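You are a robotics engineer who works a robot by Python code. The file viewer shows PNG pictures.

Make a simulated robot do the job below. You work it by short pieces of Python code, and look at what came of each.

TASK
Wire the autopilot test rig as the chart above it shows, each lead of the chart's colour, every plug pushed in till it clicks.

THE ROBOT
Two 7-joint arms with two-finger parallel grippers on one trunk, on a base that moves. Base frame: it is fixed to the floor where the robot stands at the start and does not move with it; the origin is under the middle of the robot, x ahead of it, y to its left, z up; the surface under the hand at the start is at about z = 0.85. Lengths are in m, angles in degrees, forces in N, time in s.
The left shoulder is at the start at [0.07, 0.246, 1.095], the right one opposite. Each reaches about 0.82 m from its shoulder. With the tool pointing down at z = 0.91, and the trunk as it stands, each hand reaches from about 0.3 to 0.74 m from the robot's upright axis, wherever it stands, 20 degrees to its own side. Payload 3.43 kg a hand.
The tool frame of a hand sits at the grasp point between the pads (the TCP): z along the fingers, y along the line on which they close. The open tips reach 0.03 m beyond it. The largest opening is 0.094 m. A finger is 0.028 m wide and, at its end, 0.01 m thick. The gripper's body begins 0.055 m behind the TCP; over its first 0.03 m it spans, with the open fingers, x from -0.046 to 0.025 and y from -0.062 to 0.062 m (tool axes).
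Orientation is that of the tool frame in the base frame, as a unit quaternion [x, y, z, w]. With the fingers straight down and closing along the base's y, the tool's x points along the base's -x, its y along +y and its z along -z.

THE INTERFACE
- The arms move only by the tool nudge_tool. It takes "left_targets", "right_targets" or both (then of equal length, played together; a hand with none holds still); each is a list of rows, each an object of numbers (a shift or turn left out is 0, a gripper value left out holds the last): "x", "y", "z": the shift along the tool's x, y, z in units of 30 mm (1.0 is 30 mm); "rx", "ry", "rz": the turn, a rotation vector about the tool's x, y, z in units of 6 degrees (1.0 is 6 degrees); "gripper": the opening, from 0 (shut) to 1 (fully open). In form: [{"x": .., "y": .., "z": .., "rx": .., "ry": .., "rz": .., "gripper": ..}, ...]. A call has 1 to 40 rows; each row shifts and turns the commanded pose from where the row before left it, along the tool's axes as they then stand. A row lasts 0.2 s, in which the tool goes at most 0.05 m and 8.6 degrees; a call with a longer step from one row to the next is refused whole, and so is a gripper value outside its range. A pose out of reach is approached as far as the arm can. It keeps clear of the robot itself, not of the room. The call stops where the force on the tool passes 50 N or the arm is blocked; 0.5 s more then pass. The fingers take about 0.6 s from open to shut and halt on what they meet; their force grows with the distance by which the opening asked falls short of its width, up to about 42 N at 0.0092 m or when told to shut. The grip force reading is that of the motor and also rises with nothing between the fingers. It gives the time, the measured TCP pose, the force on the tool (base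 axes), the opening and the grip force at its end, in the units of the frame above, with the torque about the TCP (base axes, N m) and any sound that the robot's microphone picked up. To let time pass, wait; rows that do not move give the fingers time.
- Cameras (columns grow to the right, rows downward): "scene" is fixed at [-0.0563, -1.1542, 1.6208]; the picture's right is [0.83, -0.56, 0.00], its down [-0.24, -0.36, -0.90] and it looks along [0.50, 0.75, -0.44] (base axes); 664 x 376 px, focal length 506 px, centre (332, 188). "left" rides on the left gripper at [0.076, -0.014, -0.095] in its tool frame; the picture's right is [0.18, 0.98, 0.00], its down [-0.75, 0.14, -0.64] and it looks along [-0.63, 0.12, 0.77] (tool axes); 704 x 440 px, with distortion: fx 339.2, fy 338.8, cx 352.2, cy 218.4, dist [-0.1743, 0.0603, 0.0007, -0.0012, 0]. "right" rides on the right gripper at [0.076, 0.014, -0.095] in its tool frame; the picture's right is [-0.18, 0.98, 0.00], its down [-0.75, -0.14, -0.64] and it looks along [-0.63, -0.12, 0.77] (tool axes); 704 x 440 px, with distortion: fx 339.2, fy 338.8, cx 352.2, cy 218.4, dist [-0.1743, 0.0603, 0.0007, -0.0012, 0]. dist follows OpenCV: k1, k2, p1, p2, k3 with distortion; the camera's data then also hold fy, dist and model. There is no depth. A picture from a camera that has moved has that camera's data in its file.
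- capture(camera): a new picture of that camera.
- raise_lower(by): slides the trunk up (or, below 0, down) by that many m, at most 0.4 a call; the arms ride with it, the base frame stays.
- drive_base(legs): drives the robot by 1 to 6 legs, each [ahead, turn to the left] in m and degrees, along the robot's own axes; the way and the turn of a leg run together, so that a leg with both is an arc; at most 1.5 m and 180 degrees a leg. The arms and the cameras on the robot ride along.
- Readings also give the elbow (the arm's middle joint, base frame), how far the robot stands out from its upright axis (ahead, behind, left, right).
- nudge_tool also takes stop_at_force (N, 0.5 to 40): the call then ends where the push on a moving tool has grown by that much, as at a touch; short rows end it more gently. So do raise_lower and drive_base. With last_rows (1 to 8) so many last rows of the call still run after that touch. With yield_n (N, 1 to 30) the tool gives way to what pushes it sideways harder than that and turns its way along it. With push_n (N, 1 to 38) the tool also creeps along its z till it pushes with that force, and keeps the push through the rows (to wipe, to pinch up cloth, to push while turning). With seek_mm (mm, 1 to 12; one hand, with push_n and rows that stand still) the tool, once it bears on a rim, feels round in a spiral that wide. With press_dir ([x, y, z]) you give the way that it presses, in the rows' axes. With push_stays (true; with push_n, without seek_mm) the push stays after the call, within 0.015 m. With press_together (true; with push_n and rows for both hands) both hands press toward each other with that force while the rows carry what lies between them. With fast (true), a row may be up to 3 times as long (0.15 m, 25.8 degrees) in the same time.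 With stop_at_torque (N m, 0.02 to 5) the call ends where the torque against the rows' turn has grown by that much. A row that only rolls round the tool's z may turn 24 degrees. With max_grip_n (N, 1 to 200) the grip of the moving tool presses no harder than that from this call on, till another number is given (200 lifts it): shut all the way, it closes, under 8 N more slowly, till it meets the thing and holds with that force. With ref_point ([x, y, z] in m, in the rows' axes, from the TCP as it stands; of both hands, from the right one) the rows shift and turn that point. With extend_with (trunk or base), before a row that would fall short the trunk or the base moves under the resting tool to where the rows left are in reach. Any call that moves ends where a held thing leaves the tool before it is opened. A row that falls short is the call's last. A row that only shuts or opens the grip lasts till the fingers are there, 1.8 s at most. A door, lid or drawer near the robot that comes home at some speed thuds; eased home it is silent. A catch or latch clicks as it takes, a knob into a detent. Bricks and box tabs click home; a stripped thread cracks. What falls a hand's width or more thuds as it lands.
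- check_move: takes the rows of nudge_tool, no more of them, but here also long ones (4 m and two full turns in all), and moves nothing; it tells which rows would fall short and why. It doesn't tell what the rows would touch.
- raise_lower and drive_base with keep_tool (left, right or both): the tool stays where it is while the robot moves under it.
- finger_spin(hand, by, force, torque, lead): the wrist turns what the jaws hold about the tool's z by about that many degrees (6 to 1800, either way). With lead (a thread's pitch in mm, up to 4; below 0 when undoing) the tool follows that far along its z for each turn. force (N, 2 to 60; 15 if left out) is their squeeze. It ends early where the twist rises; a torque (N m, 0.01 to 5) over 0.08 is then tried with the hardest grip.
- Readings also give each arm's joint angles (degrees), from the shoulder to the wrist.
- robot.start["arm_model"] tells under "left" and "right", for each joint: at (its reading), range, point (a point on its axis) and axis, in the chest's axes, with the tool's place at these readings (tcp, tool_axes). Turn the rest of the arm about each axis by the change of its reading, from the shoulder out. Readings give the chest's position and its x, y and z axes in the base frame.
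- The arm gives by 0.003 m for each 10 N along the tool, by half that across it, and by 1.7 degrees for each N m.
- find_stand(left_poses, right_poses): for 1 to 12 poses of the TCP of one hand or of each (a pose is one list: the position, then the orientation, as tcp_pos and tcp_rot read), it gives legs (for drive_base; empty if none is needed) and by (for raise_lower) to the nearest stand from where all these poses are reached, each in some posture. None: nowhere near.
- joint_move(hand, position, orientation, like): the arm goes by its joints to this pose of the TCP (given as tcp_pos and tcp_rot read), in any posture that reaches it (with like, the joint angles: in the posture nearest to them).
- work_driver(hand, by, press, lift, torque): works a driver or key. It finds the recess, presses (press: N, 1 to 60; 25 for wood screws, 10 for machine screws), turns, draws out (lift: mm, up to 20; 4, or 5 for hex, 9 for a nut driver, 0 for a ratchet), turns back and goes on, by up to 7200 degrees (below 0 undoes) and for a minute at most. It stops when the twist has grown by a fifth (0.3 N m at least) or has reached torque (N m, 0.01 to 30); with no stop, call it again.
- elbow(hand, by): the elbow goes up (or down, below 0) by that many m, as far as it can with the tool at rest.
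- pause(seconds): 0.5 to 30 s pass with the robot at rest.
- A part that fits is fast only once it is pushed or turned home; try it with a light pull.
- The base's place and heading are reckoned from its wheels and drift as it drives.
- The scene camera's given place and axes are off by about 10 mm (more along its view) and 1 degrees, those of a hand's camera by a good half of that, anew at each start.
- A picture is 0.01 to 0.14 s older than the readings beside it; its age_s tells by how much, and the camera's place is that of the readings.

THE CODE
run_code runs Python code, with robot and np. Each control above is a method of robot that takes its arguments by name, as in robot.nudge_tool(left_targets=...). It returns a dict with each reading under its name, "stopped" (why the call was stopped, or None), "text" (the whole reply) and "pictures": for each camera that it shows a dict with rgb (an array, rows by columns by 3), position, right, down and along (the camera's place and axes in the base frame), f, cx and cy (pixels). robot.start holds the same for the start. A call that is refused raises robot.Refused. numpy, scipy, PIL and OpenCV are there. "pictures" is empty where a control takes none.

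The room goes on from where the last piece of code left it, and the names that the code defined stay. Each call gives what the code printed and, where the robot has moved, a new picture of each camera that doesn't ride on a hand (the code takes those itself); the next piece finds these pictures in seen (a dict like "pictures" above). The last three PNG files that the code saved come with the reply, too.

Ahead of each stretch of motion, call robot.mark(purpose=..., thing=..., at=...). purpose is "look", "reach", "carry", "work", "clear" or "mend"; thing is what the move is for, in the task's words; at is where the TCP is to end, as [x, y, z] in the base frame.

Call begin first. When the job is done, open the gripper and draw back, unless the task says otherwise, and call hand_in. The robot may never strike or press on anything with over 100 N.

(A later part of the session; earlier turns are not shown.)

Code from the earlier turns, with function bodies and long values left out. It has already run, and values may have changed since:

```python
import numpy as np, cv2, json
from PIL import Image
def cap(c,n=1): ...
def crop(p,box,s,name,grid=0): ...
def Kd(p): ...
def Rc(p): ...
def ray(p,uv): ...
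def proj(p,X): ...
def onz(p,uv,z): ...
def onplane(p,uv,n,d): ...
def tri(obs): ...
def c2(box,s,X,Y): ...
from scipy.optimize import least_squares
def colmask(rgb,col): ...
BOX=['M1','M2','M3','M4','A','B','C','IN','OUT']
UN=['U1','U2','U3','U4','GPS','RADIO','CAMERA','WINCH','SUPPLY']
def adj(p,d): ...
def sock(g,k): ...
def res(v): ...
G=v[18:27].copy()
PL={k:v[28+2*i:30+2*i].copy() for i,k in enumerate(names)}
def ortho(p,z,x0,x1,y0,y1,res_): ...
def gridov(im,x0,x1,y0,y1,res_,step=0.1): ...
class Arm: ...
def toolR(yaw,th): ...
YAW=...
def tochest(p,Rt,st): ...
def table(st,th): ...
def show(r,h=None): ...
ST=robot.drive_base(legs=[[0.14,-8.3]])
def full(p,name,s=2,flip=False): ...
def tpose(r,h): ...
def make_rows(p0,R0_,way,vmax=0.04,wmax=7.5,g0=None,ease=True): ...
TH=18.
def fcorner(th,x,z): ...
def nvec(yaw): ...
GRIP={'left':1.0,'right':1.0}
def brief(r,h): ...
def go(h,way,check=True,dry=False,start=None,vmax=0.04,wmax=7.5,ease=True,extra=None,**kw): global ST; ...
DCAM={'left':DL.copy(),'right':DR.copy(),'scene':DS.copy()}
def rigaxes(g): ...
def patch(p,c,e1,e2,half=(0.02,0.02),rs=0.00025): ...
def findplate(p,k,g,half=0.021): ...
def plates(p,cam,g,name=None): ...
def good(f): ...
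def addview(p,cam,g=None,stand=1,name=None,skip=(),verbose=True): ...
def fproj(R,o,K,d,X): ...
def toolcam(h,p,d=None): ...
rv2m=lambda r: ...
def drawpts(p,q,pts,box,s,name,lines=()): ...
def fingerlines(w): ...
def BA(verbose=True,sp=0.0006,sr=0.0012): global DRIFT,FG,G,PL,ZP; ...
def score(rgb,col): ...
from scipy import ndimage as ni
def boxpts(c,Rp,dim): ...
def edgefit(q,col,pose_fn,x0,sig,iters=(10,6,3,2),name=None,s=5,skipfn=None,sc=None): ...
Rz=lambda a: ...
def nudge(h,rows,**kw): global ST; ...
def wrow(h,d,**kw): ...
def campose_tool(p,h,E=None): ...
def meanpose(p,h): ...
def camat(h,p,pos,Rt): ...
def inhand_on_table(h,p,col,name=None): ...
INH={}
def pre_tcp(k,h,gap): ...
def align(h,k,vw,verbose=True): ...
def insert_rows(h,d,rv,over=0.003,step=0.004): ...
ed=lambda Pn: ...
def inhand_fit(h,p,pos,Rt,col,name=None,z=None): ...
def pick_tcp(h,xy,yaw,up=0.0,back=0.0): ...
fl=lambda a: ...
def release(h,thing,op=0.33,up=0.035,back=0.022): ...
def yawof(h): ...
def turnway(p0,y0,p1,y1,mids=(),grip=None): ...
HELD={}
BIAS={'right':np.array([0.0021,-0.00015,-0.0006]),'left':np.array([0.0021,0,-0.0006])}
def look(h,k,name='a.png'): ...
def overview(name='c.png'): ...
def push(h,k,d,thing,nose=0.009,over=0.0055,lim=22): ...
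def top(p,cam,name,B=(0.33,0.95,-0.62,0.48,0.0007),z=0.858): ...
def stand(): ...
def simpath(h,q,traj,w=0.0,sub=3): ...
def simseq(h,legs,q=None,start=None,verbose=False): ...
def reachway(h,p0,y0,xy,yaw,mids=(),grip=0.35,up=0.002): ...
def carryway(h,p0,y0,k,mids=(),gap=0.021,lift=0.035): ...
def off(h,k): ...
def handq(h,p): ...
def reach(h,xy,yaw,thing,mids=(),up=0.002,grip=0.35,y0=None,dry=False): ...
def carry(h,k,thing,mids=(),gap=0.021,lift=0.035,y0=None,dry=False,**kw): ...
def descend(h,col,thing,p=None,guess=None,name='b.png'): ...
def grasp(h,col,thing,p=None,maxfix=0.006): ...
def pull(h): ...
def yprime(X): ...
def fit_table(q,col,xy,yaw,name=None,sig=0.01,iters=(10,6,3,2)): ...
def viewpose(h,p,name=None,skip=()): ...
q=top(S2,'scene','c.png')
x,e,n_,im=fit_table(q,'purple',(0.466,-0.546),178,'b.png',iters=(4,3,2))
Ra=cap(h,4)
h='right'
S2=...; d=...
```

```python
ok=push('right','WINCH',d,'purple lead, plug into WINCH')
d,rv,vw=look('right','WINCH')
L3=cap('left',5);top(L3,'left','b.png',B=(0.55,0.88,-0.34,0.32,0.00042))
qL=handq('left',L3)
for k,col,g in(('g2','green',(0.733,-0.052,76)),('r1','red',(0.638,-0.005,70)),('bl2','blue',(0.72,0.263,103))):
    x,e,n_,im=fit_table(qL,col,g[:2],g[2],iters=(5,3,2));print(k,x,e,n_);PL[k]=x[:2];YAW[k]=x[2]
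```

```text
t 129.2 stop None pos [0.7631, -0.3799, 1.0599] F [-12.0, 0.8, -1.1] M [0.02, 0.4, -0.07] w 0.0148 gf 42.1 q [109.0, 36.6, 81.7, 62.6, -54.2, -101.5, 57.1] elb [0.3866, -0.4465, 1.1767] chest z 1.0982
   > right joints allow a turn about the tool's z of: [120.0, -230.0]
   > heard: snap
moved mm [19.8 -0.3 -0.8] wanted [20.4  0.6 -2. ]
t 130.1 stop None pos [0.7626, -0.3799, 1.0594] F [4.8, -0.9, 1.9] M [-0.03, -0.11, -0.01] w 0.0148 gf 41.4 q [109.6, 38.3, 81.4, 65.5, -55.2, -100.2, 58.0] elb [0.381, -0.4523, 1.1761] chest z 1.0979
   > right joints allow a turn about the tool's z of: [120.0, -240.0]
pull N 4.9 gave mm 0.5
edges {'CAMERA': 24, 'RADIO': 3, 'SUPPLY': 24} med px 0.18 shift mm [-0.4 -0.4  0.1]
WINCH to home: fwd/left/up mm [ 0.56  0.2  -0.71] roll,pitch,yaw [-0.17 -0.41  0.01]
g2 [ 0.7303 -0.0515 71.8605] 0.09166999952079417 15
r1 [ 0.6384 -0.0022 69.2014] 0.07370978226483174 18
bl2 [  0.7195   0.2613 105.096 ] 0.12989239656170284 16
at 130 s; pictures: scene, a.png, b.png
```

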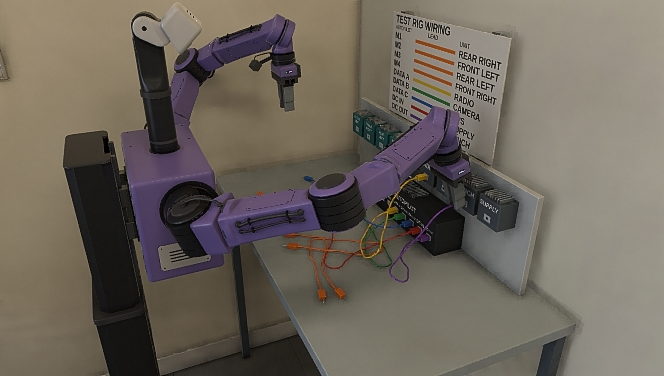

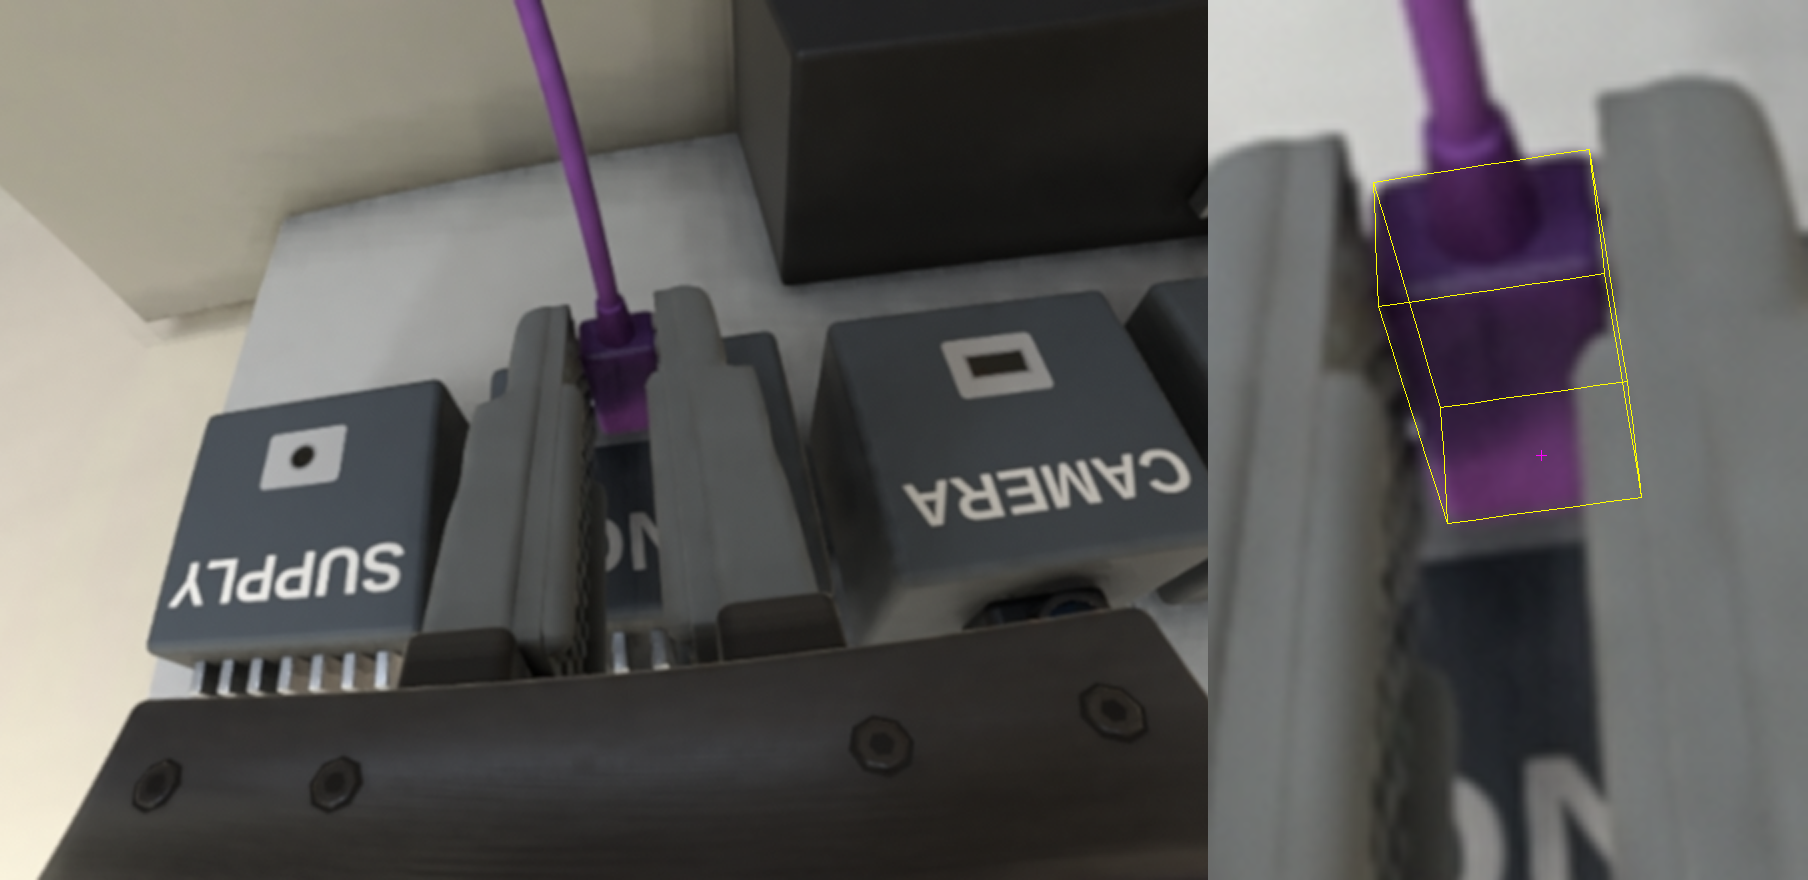

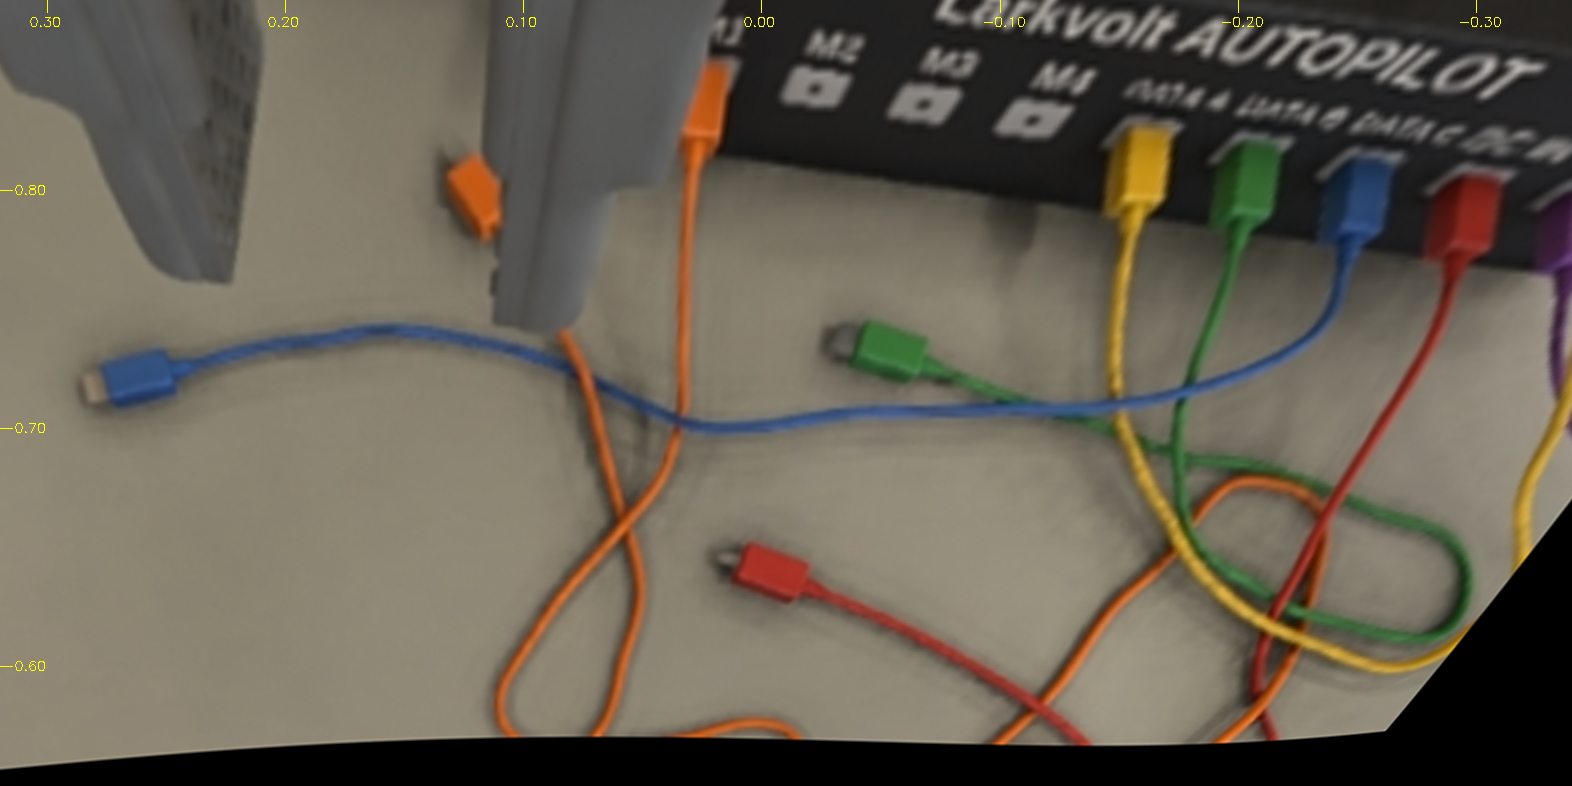

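```python
h='right';BIAS['right']=np.array([0.0032,-0.0002,-0.0018])
release(h,'purple lead at WINCH',op=0.31,up=0.03,back=0.025)
p0=tpose(ST,h)[0];c=PL['g2'];yaw=YAW['g2']
tgt=pick_tcp(h,c,yaw,0.045,0.002)
robot.mark(purpose='reach',thing='green lead, second plug',at=fl(tgt))
r=go(h,[(np.array([0.70,-0.22,1.09]),toolR(25,TH),0.29),(np.array([0.715,-0.085,1.04]),toolR(66,TH)),(tgt,toolR(yaw,TH))])
Ra=cap(h,4);full(Ra,'a.png')
```

```text
t 132.4 stop None pos [0.7364, -0.3763, 1.089] F [-0.6, -0.7, 0.2] M [0.02, 0.01, -0.01] w 0.0298 gf 0.1 q [114.4, 41.7, 80.5, 71.4, -50.9, -104.4, 61.7] elb [0.3639, -0.4627, 1.1919] chest z 1.0989
   > right joints allow a turn about the tool's z of: [170.0, -250.0]
14 rows; err mm [ 1.2 -0.3 -2.9] deg [0.13 0.03 0.1 ]
t 135.8 stop None pos [0.7265, -0.067, 0.9271] F [-0.5, 0.3, 0.2] M [-0.04, 0.02, 0.01] w 0.0277 gf 0.1 q [89.3, 13.4, 93.1, 67.4, -56.6, -91.2, 0.3] elb [0.4555, -0.3417, 1.098] chest z 1.0957
   > right joints allow a turn about the tool's z of: [220.0, -180.0]
at 136 s; pictures: scene, a.png
```

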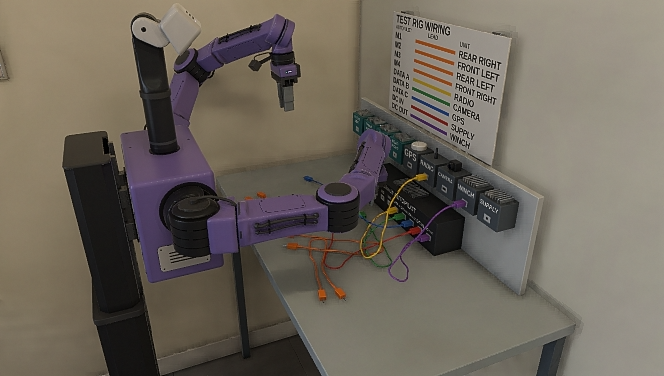

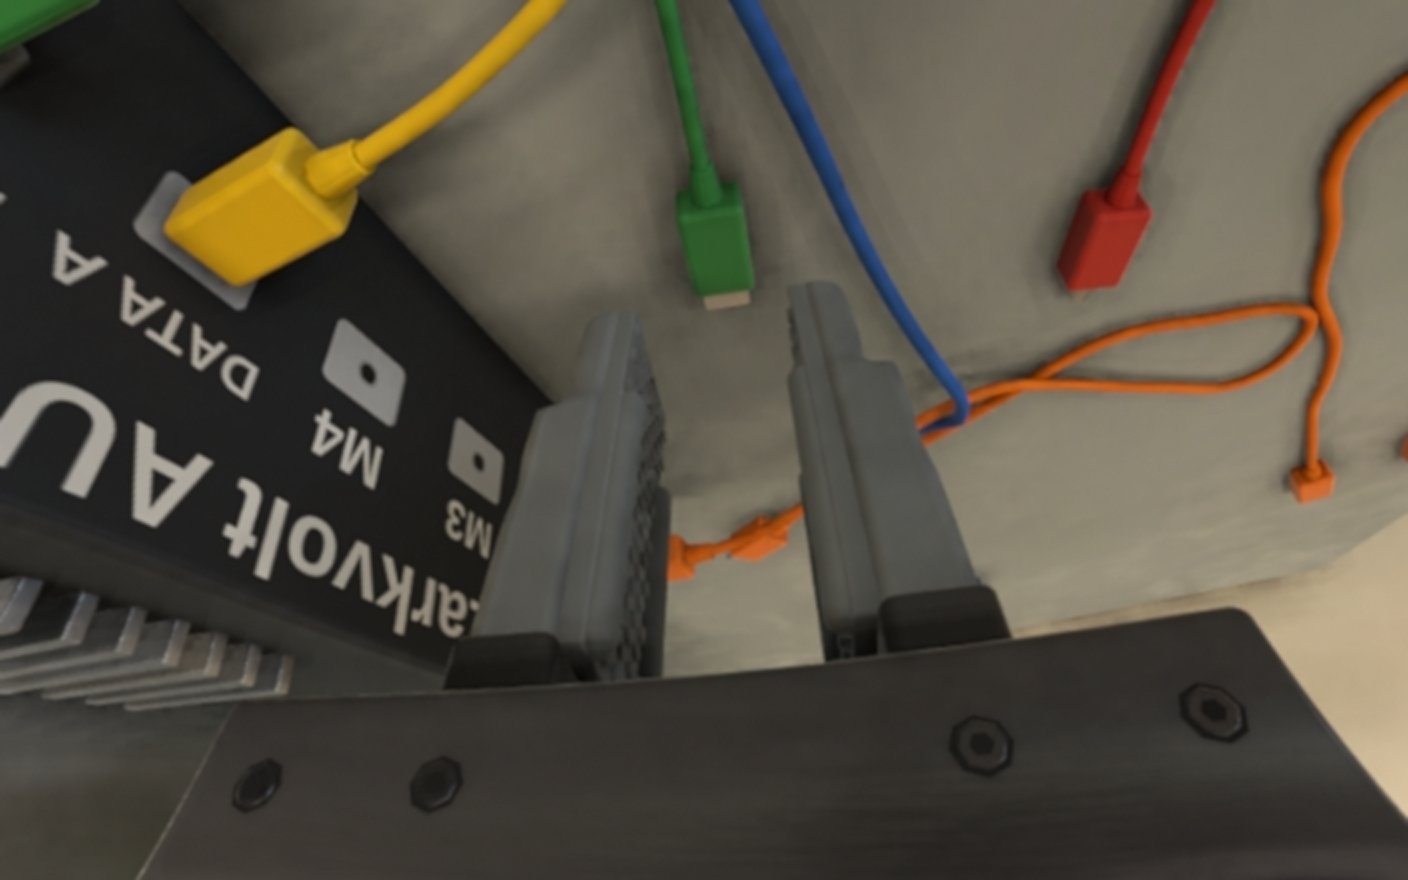

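```python
def grasp(h,col,thing,p=None,maxfix=0.006):
    p=cap(h,3) if p is None else p
    pos,Rt=meanpose(p,h);q=adj(camat(h,p,pos,Rt),DCAM[h]);yaw=yawof(h)
    x,e,n_,im=fit_table(q,col,(pos+nvec(yaw)*0.014)[:2],yaw,sig=0.006)
    tgt=pick_tcp(h,x[:2],yaw);dw=tgt-pos
    print('plug',x,'res',round(e,2),n_,'fix mm',(dw*1000).round(1),'dyaw',round(x[2]-yaw,1))
    Image.fromarray(im).save('b.png')
    if np.linalg.norm(dw[:2])>maxfix or e>0.5 or n_<20 or abs(x[2]-yaw)>7: print('NOT closing');full(p,'a.png');return None
    robot.mark(purpose='reach',thing=thing,at=fl(tgt))
    g=GRIP[h];nudge(h,[wrow(h,dw,gripper=g-0.045),{'gripper':max(0.2,g-0.11)} if g>0.32 else {},{'gripper':0.0}])
    p=cap(h,4);pos2,Rt=meanpose(p,h)
    zz=0.65*pos2[2]+0.35*tgt[2];pos2=np.r_[pos2[:2],zz]
    loc,rv=inhand_fit(h,p,pos2,Rt,col,'b.png');INH[h]=np.array([loc[0],0,loc[2]]);HELD[h]=dict(p=p,col=col,rv=rv,w=ST[h+'_gripper_width'],lat=loc[1])
    return p
h='right'
if descend(h,'green','green lead, second plug',Ra):
    p=grasp(h,'green','green lead, second plug')
    if p is not None:
        p0=tpose(ST,h)[0];y0=yawof(h);tgt=np.array([0.695,-0.15,1.055])
        robot.mark(purpose='carry',thing='green lead, second plug to CAMERA',at=fl(pre_tcp('CAMERA',h,0.021)))
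        r=go(h,[(p0+[0,0,0.04],toolR(y0,TH)),(np.array([0.712,-0.085,1.00]),toolR(55,TH)),(tgt,toolR(25,TH))],vmax=0.022)
        L3=cap('left',4);full(L3,'a.png',flip=True);S2=cap('scene',4);crop(S2,(220,95,540,376),4,'c.png')
```

```text
plug [ 0.7303 -0.0525 71.7599] 0.13 45
4 rows; err mm [-1.8  1.2  2.6] deg [-0.06 -0.08  0.11]
t 137.1 stop None pos [0.7241, -0.0646, 0.8879] F [0.4, 0.7, -0.1] M [-0.01, 0.02, -0.04] w 0.0277 gf 0.1 q [85.3, 13.4, 92.2, 67.7, -61.4, -86.9, -1.6] elb [0.455, -0.3449, 1.0754] chest z 1.0972
   > right joints allow a turn about the tool's z of: [220.0, -170.0]
plug [ 0.7297 -0.0521 71.5622] res 0.25 50 fix mm [ 0.5 -0.9 -3.1] dyaw -0.3
t 138.3 stop None pos [0.7263, -0.0666, 0.8848] F [-0.4, 0.3, 0.0] M [0.0, 0.0, 0.0] w 0.0149 gf 42.2 q [85.1, 13.5, 91.9, 67.6, -61.6, -86.4, -1.5] elb [0.4538, -0.3431, 1.0761] chest z 1.0972
   > right joints allow a turn about the tool's z of: [220.0, -170.0]
in hand (fwd,left,up) mm [ 15.6  -0.4 -25.6] rot [ 0.13  0.07 -1.23] L,W [25.9 13.8] res 0.16 38
11 rows; err mm [ 1.5  0.5 -0.7] deg [-0.04  0.07  0.26]
t 140.9 stop None pos [0.6965, -0.1495, 1.0543] F [0.3, -0.2, 0.1] M [0.03, -0.04, 0.0] w 0.0147 gf 42.2 q [108.7, 28.7, 87.1, 86.7, -52.3, -96.9, 54.8] elb [0.4084, -0.4084, 1.1839] chest z 1.0999
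   > right joints allow a turn about the tool's z of: [180.0, -260.0]
at 142 s; pictures: scene, b.png, a.png, c.png
```

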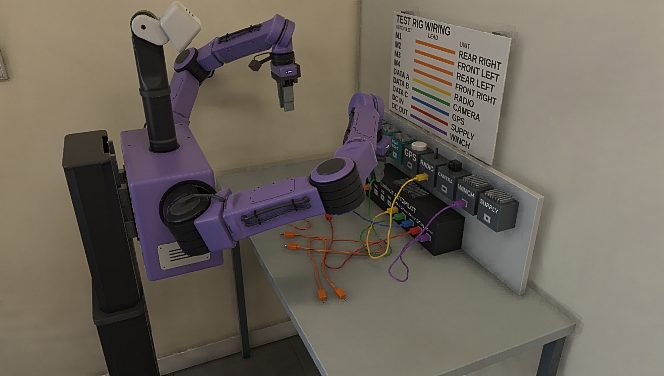

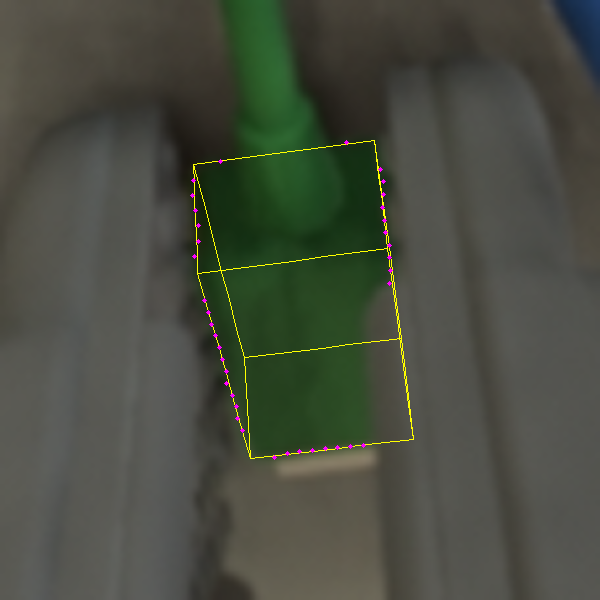

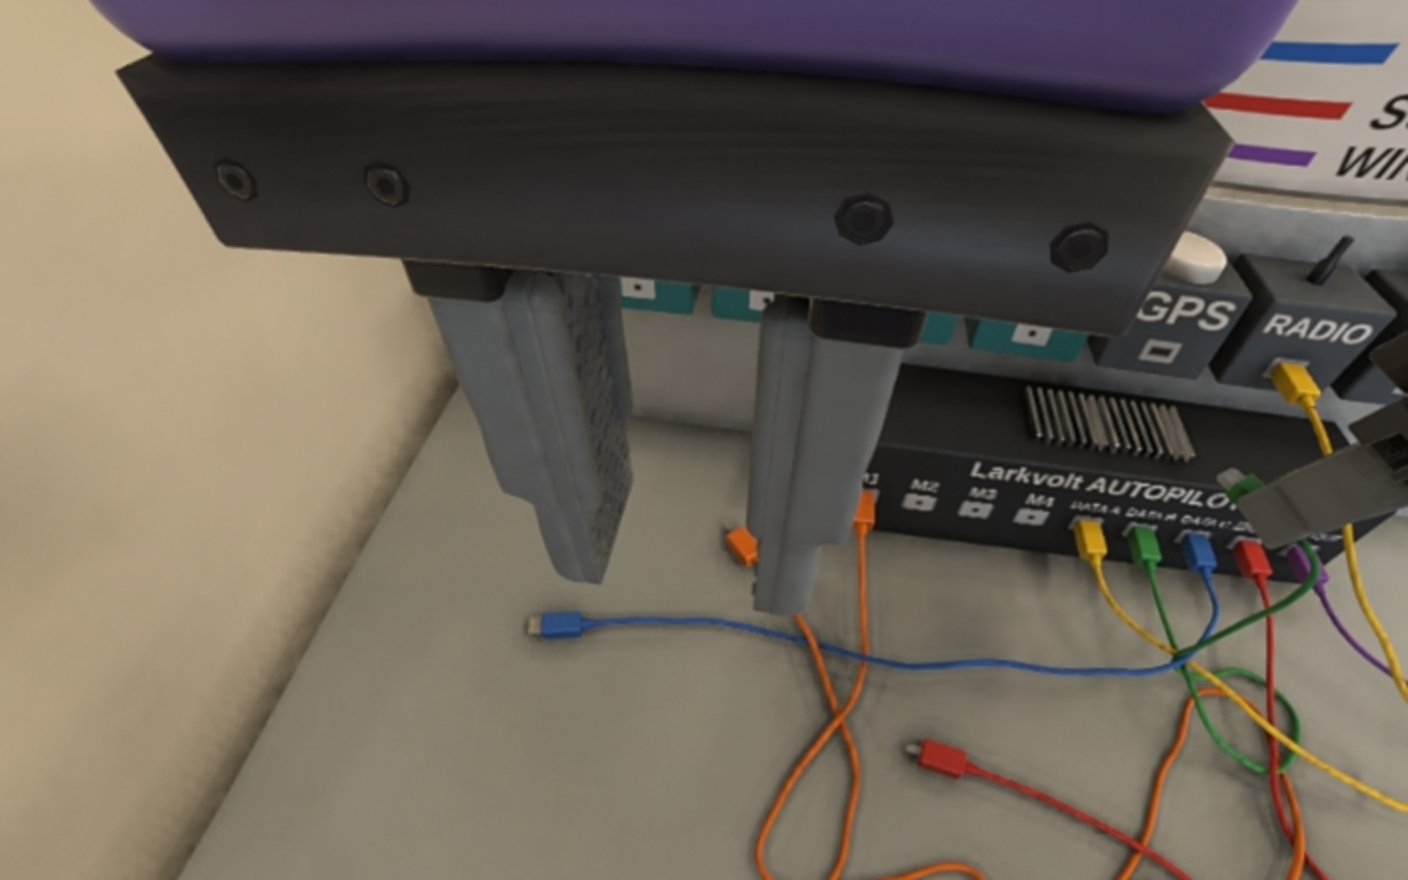

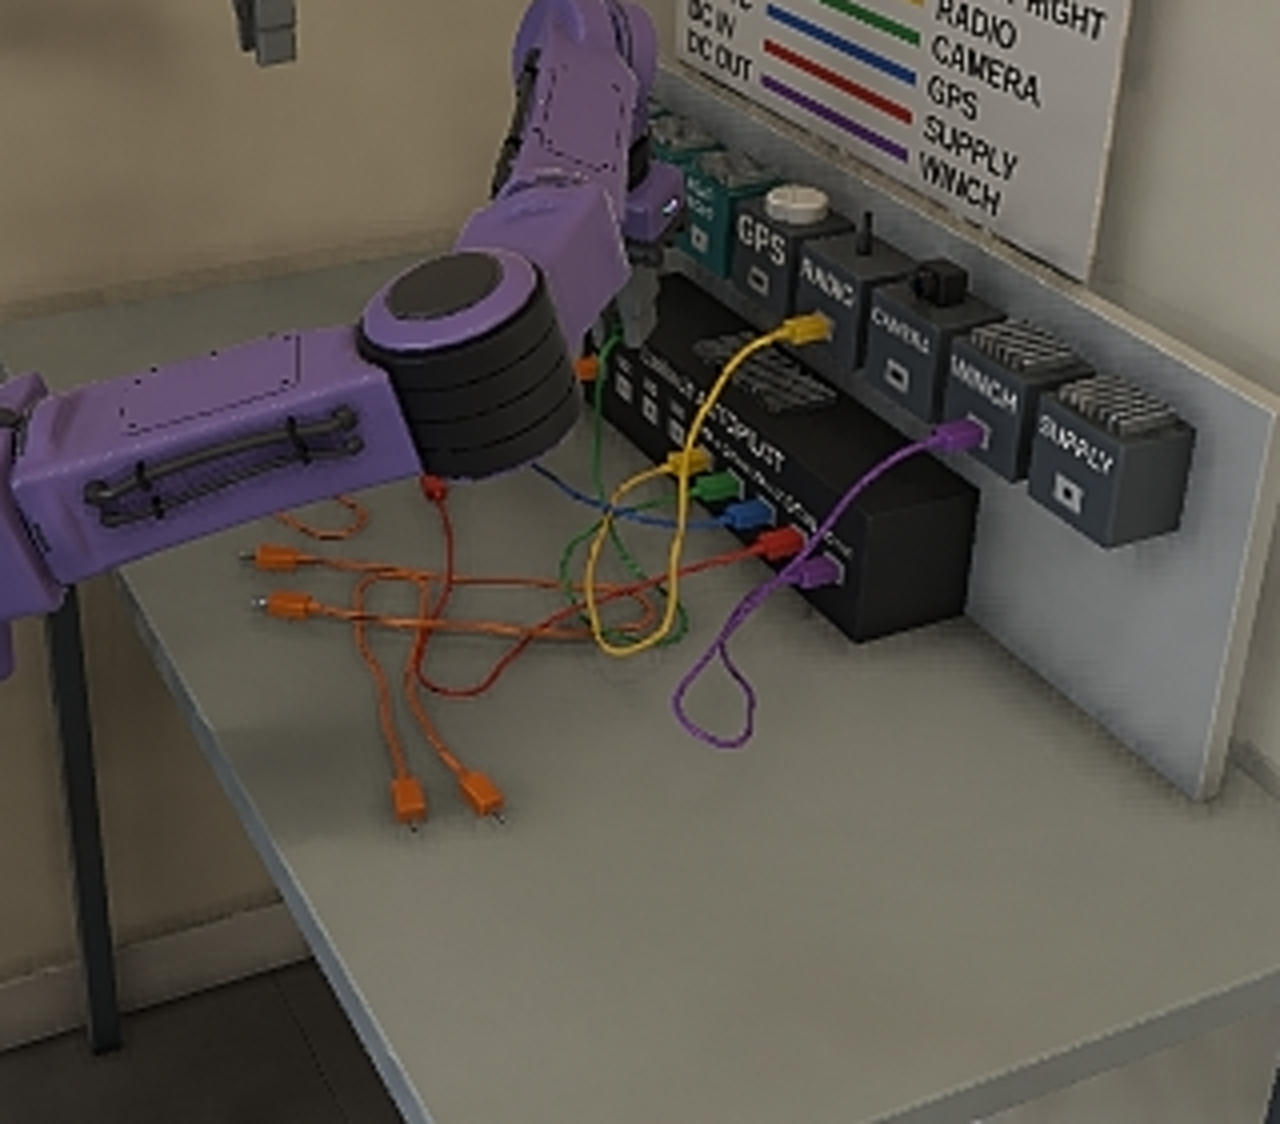

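```python
h='right';n,t=rigaxes(G);RY=np.degrees(G[2])
tgt=pre_tcp('CAMERA',h,0.021)-t*BIAS[h][1]-[0,0,BIAS[h][2]]
robot.mark(purpose='carry',thing='green lead, second plug to CAMERA',at=fl(tgt))
r=go(h,[(np.array([0.70,-0.25,1.066]),toolR(2,TH)),(tgt-n*0.018,toolR(RY,TH)),(tgt,toolR(RY,TH))],vmax=0.022)
d,rv,vw=look(h,'CAMERA');L3=cap('left',4);full(L3,'b.png',flip=True);S2=cap('scene',4);crop(S2,(220,95,540,376),4,'c.png')
```

```text
9 rows; err mm [-2.1 -0.4  1.7] deg [-0.28  0.13 -0.18]
t 144.2 stop None pos [0.7538, -0.2944, 1.0611] F [0.0, 0.6, -0.4] M [0.03, -0.02, -0.02] w 0.0147 gf 42.1 q [112.0, 32.2, 79.9, 71.0, -53.2, -101.0, 69.8] elb [0.3957, -0.4246, 1.1874] chest z 1.0947
   > right joints allow a turn about the tool's z of: [160.0, -250.0]
edges {'B': 3, 'C': 7, 'CAMERA': 9, 'GPS': 15, 'IN': 5, 'OUT': 10, 'RADIO': 14, 'SUPPLY': 24, 'WINCH': 10} med px 0.15 shift mm [0.3 1.  0. ]
CAMERA to home: fwd/left/up mm [19.45 -0.17 -2.1 ] roll,pitch,yaw [-0.35  0.1  -0.27]
at 145 s; pictures: scene, a.png, b.png, c.png
```

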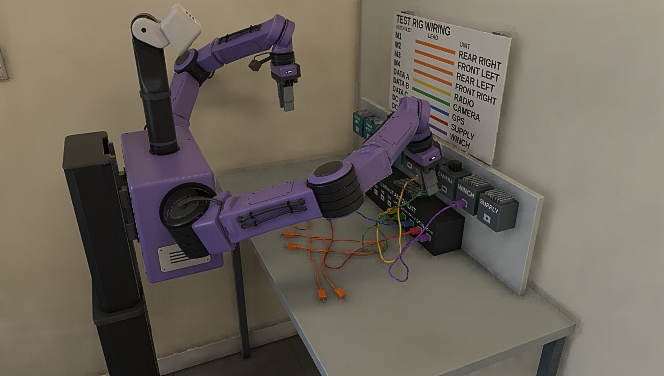

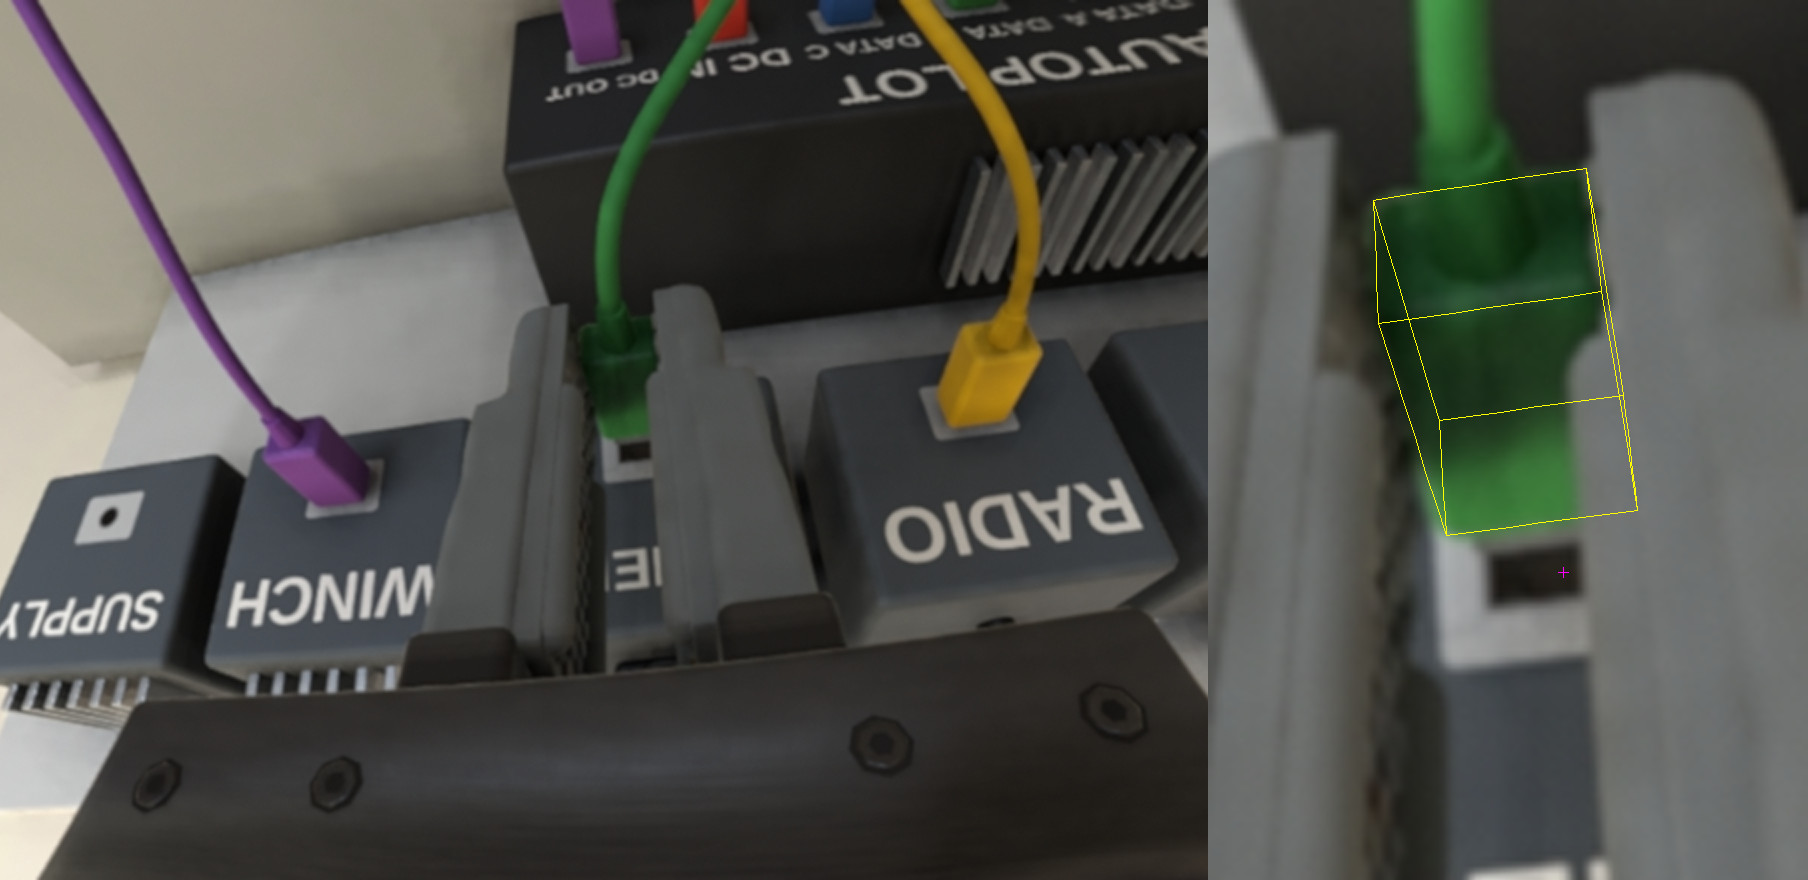

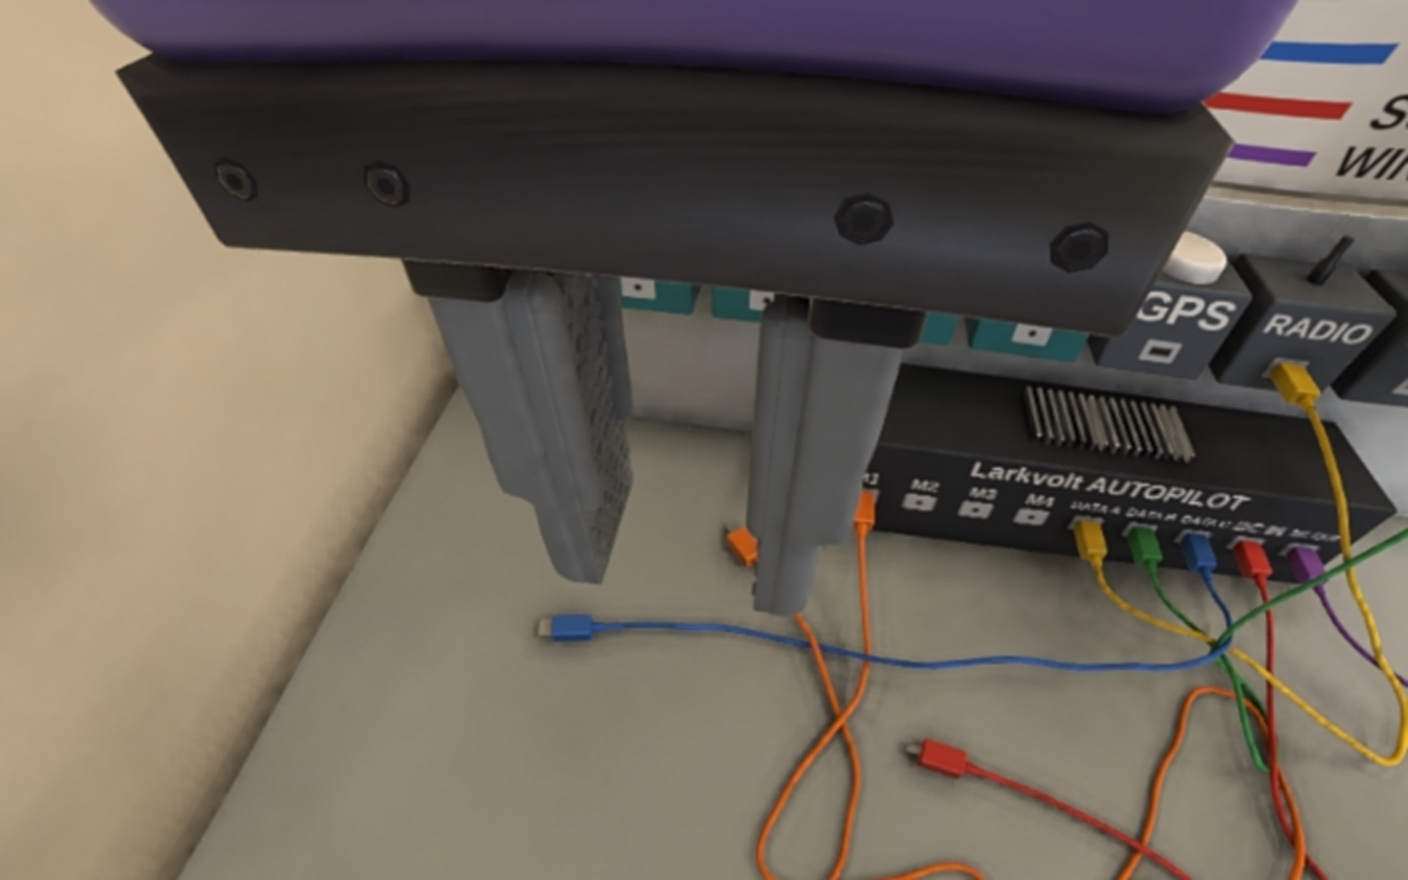

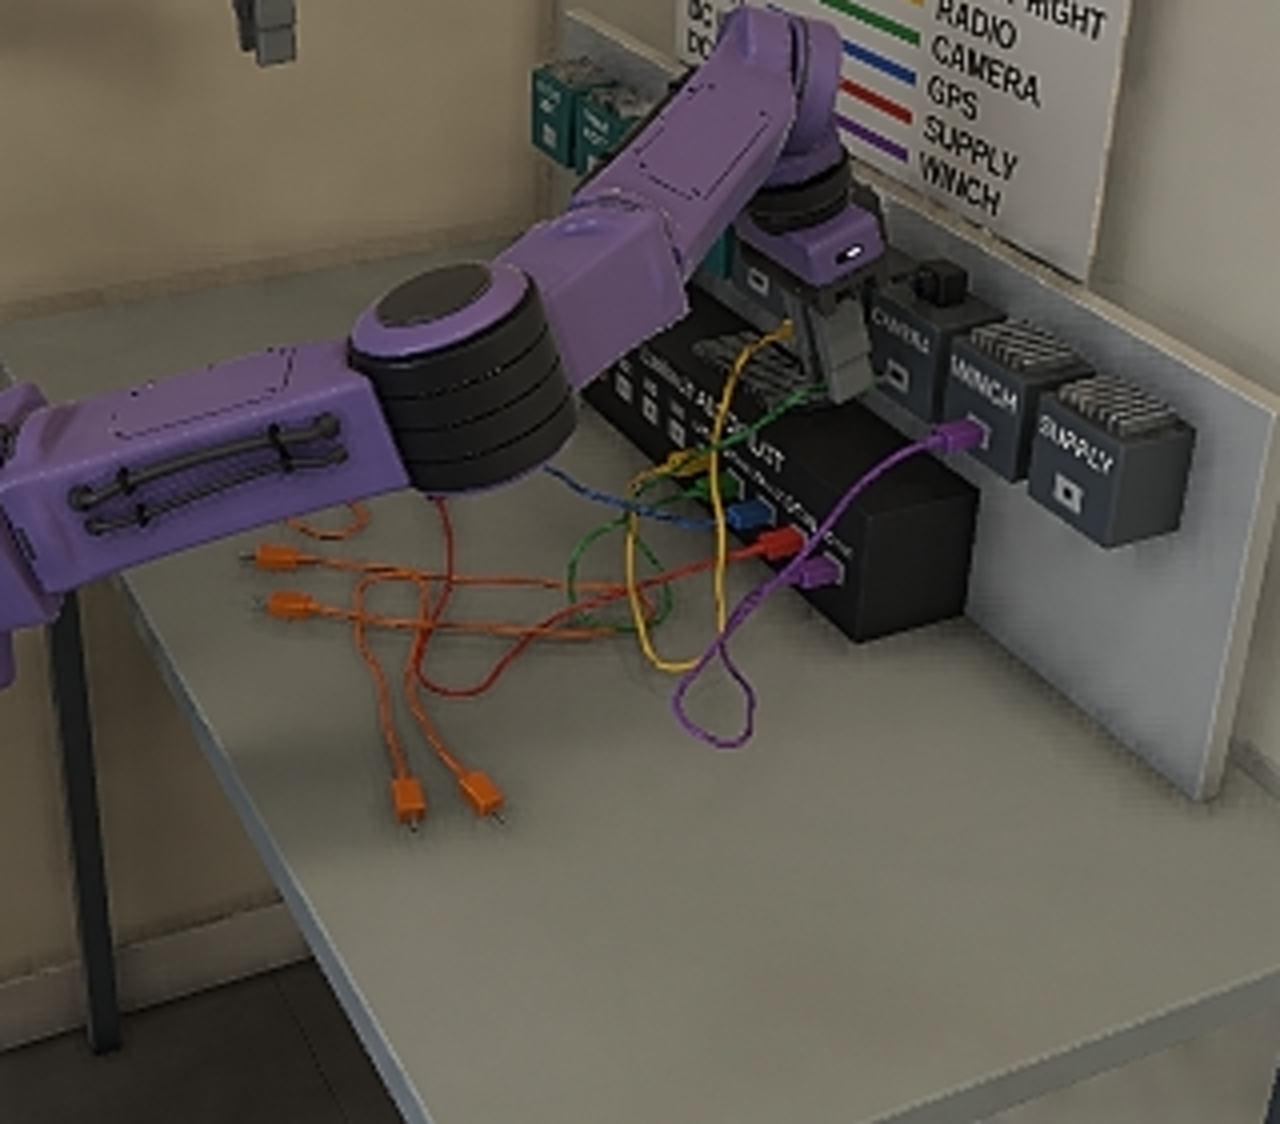

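```python
ok=push('right','CAMERA',d+[0,0,0.0002],'green lead, plug into CAMERA')
d,rv,vw=look('right','CAMERA')
S2=cap('scene',8);top(S2,'scene','b.png',B=(0.38,0.76,-0.40,0.10,0.00035));L3=cap('left',6);top(L3,'left','c.png',B=(0.55,0.80,-0.34,0.12,0.0003))
```

```text
t 147.5 stop None pos [0.7752, -0.2965, 1.0574] F [-11.4, 3.1, -2.9] M [0.07, 0.36, 0.01] w 0.0147 gf 41.7 q [110.4, 27.4, 79.7, 61.8, -52.4, -100.9, 65.1] elb [0.4129, -0.4058, 1.1843] chest z 1.095
   > right joints allow a turn about the tool's z of: [150.0, -240.0]
   > heard: snap
moved mm [21.5  1.  -3.7] wanted [19.5 -0.2 -1.9]
t 148.3 stop None pos [0.7746, -0.2972, 1.0573] F [4.9, 1.5, 0.0] M [0.04, -0.19, 0.07] w 0.0147 gf 42.1 q [111.0, 29.0, 79.4, 64.7, -53.6, -99.5, 65.9] elb [0.4063, -0.4109, 1.1868] chest z 1.0937
   > right joints allow a turn about the tool's z of: [150.0, -250.0]
pull N 4.6 gave mm 0.5
edges {'GPS': 2, 'OUT': 4, 'RADIO': 13, 'SUPPLY': 24, 'WINCH': 11} med px 0.13 shift mm [-0.  -0.3  0.1]
CAMERA to home: fwd/left/up mm [-1.12  0.15  0.98] roll,pitch,yaw [-0.31 -0.26 -0.13]
at 148 s; pictures: scene, a.png, b.png, c.png
```

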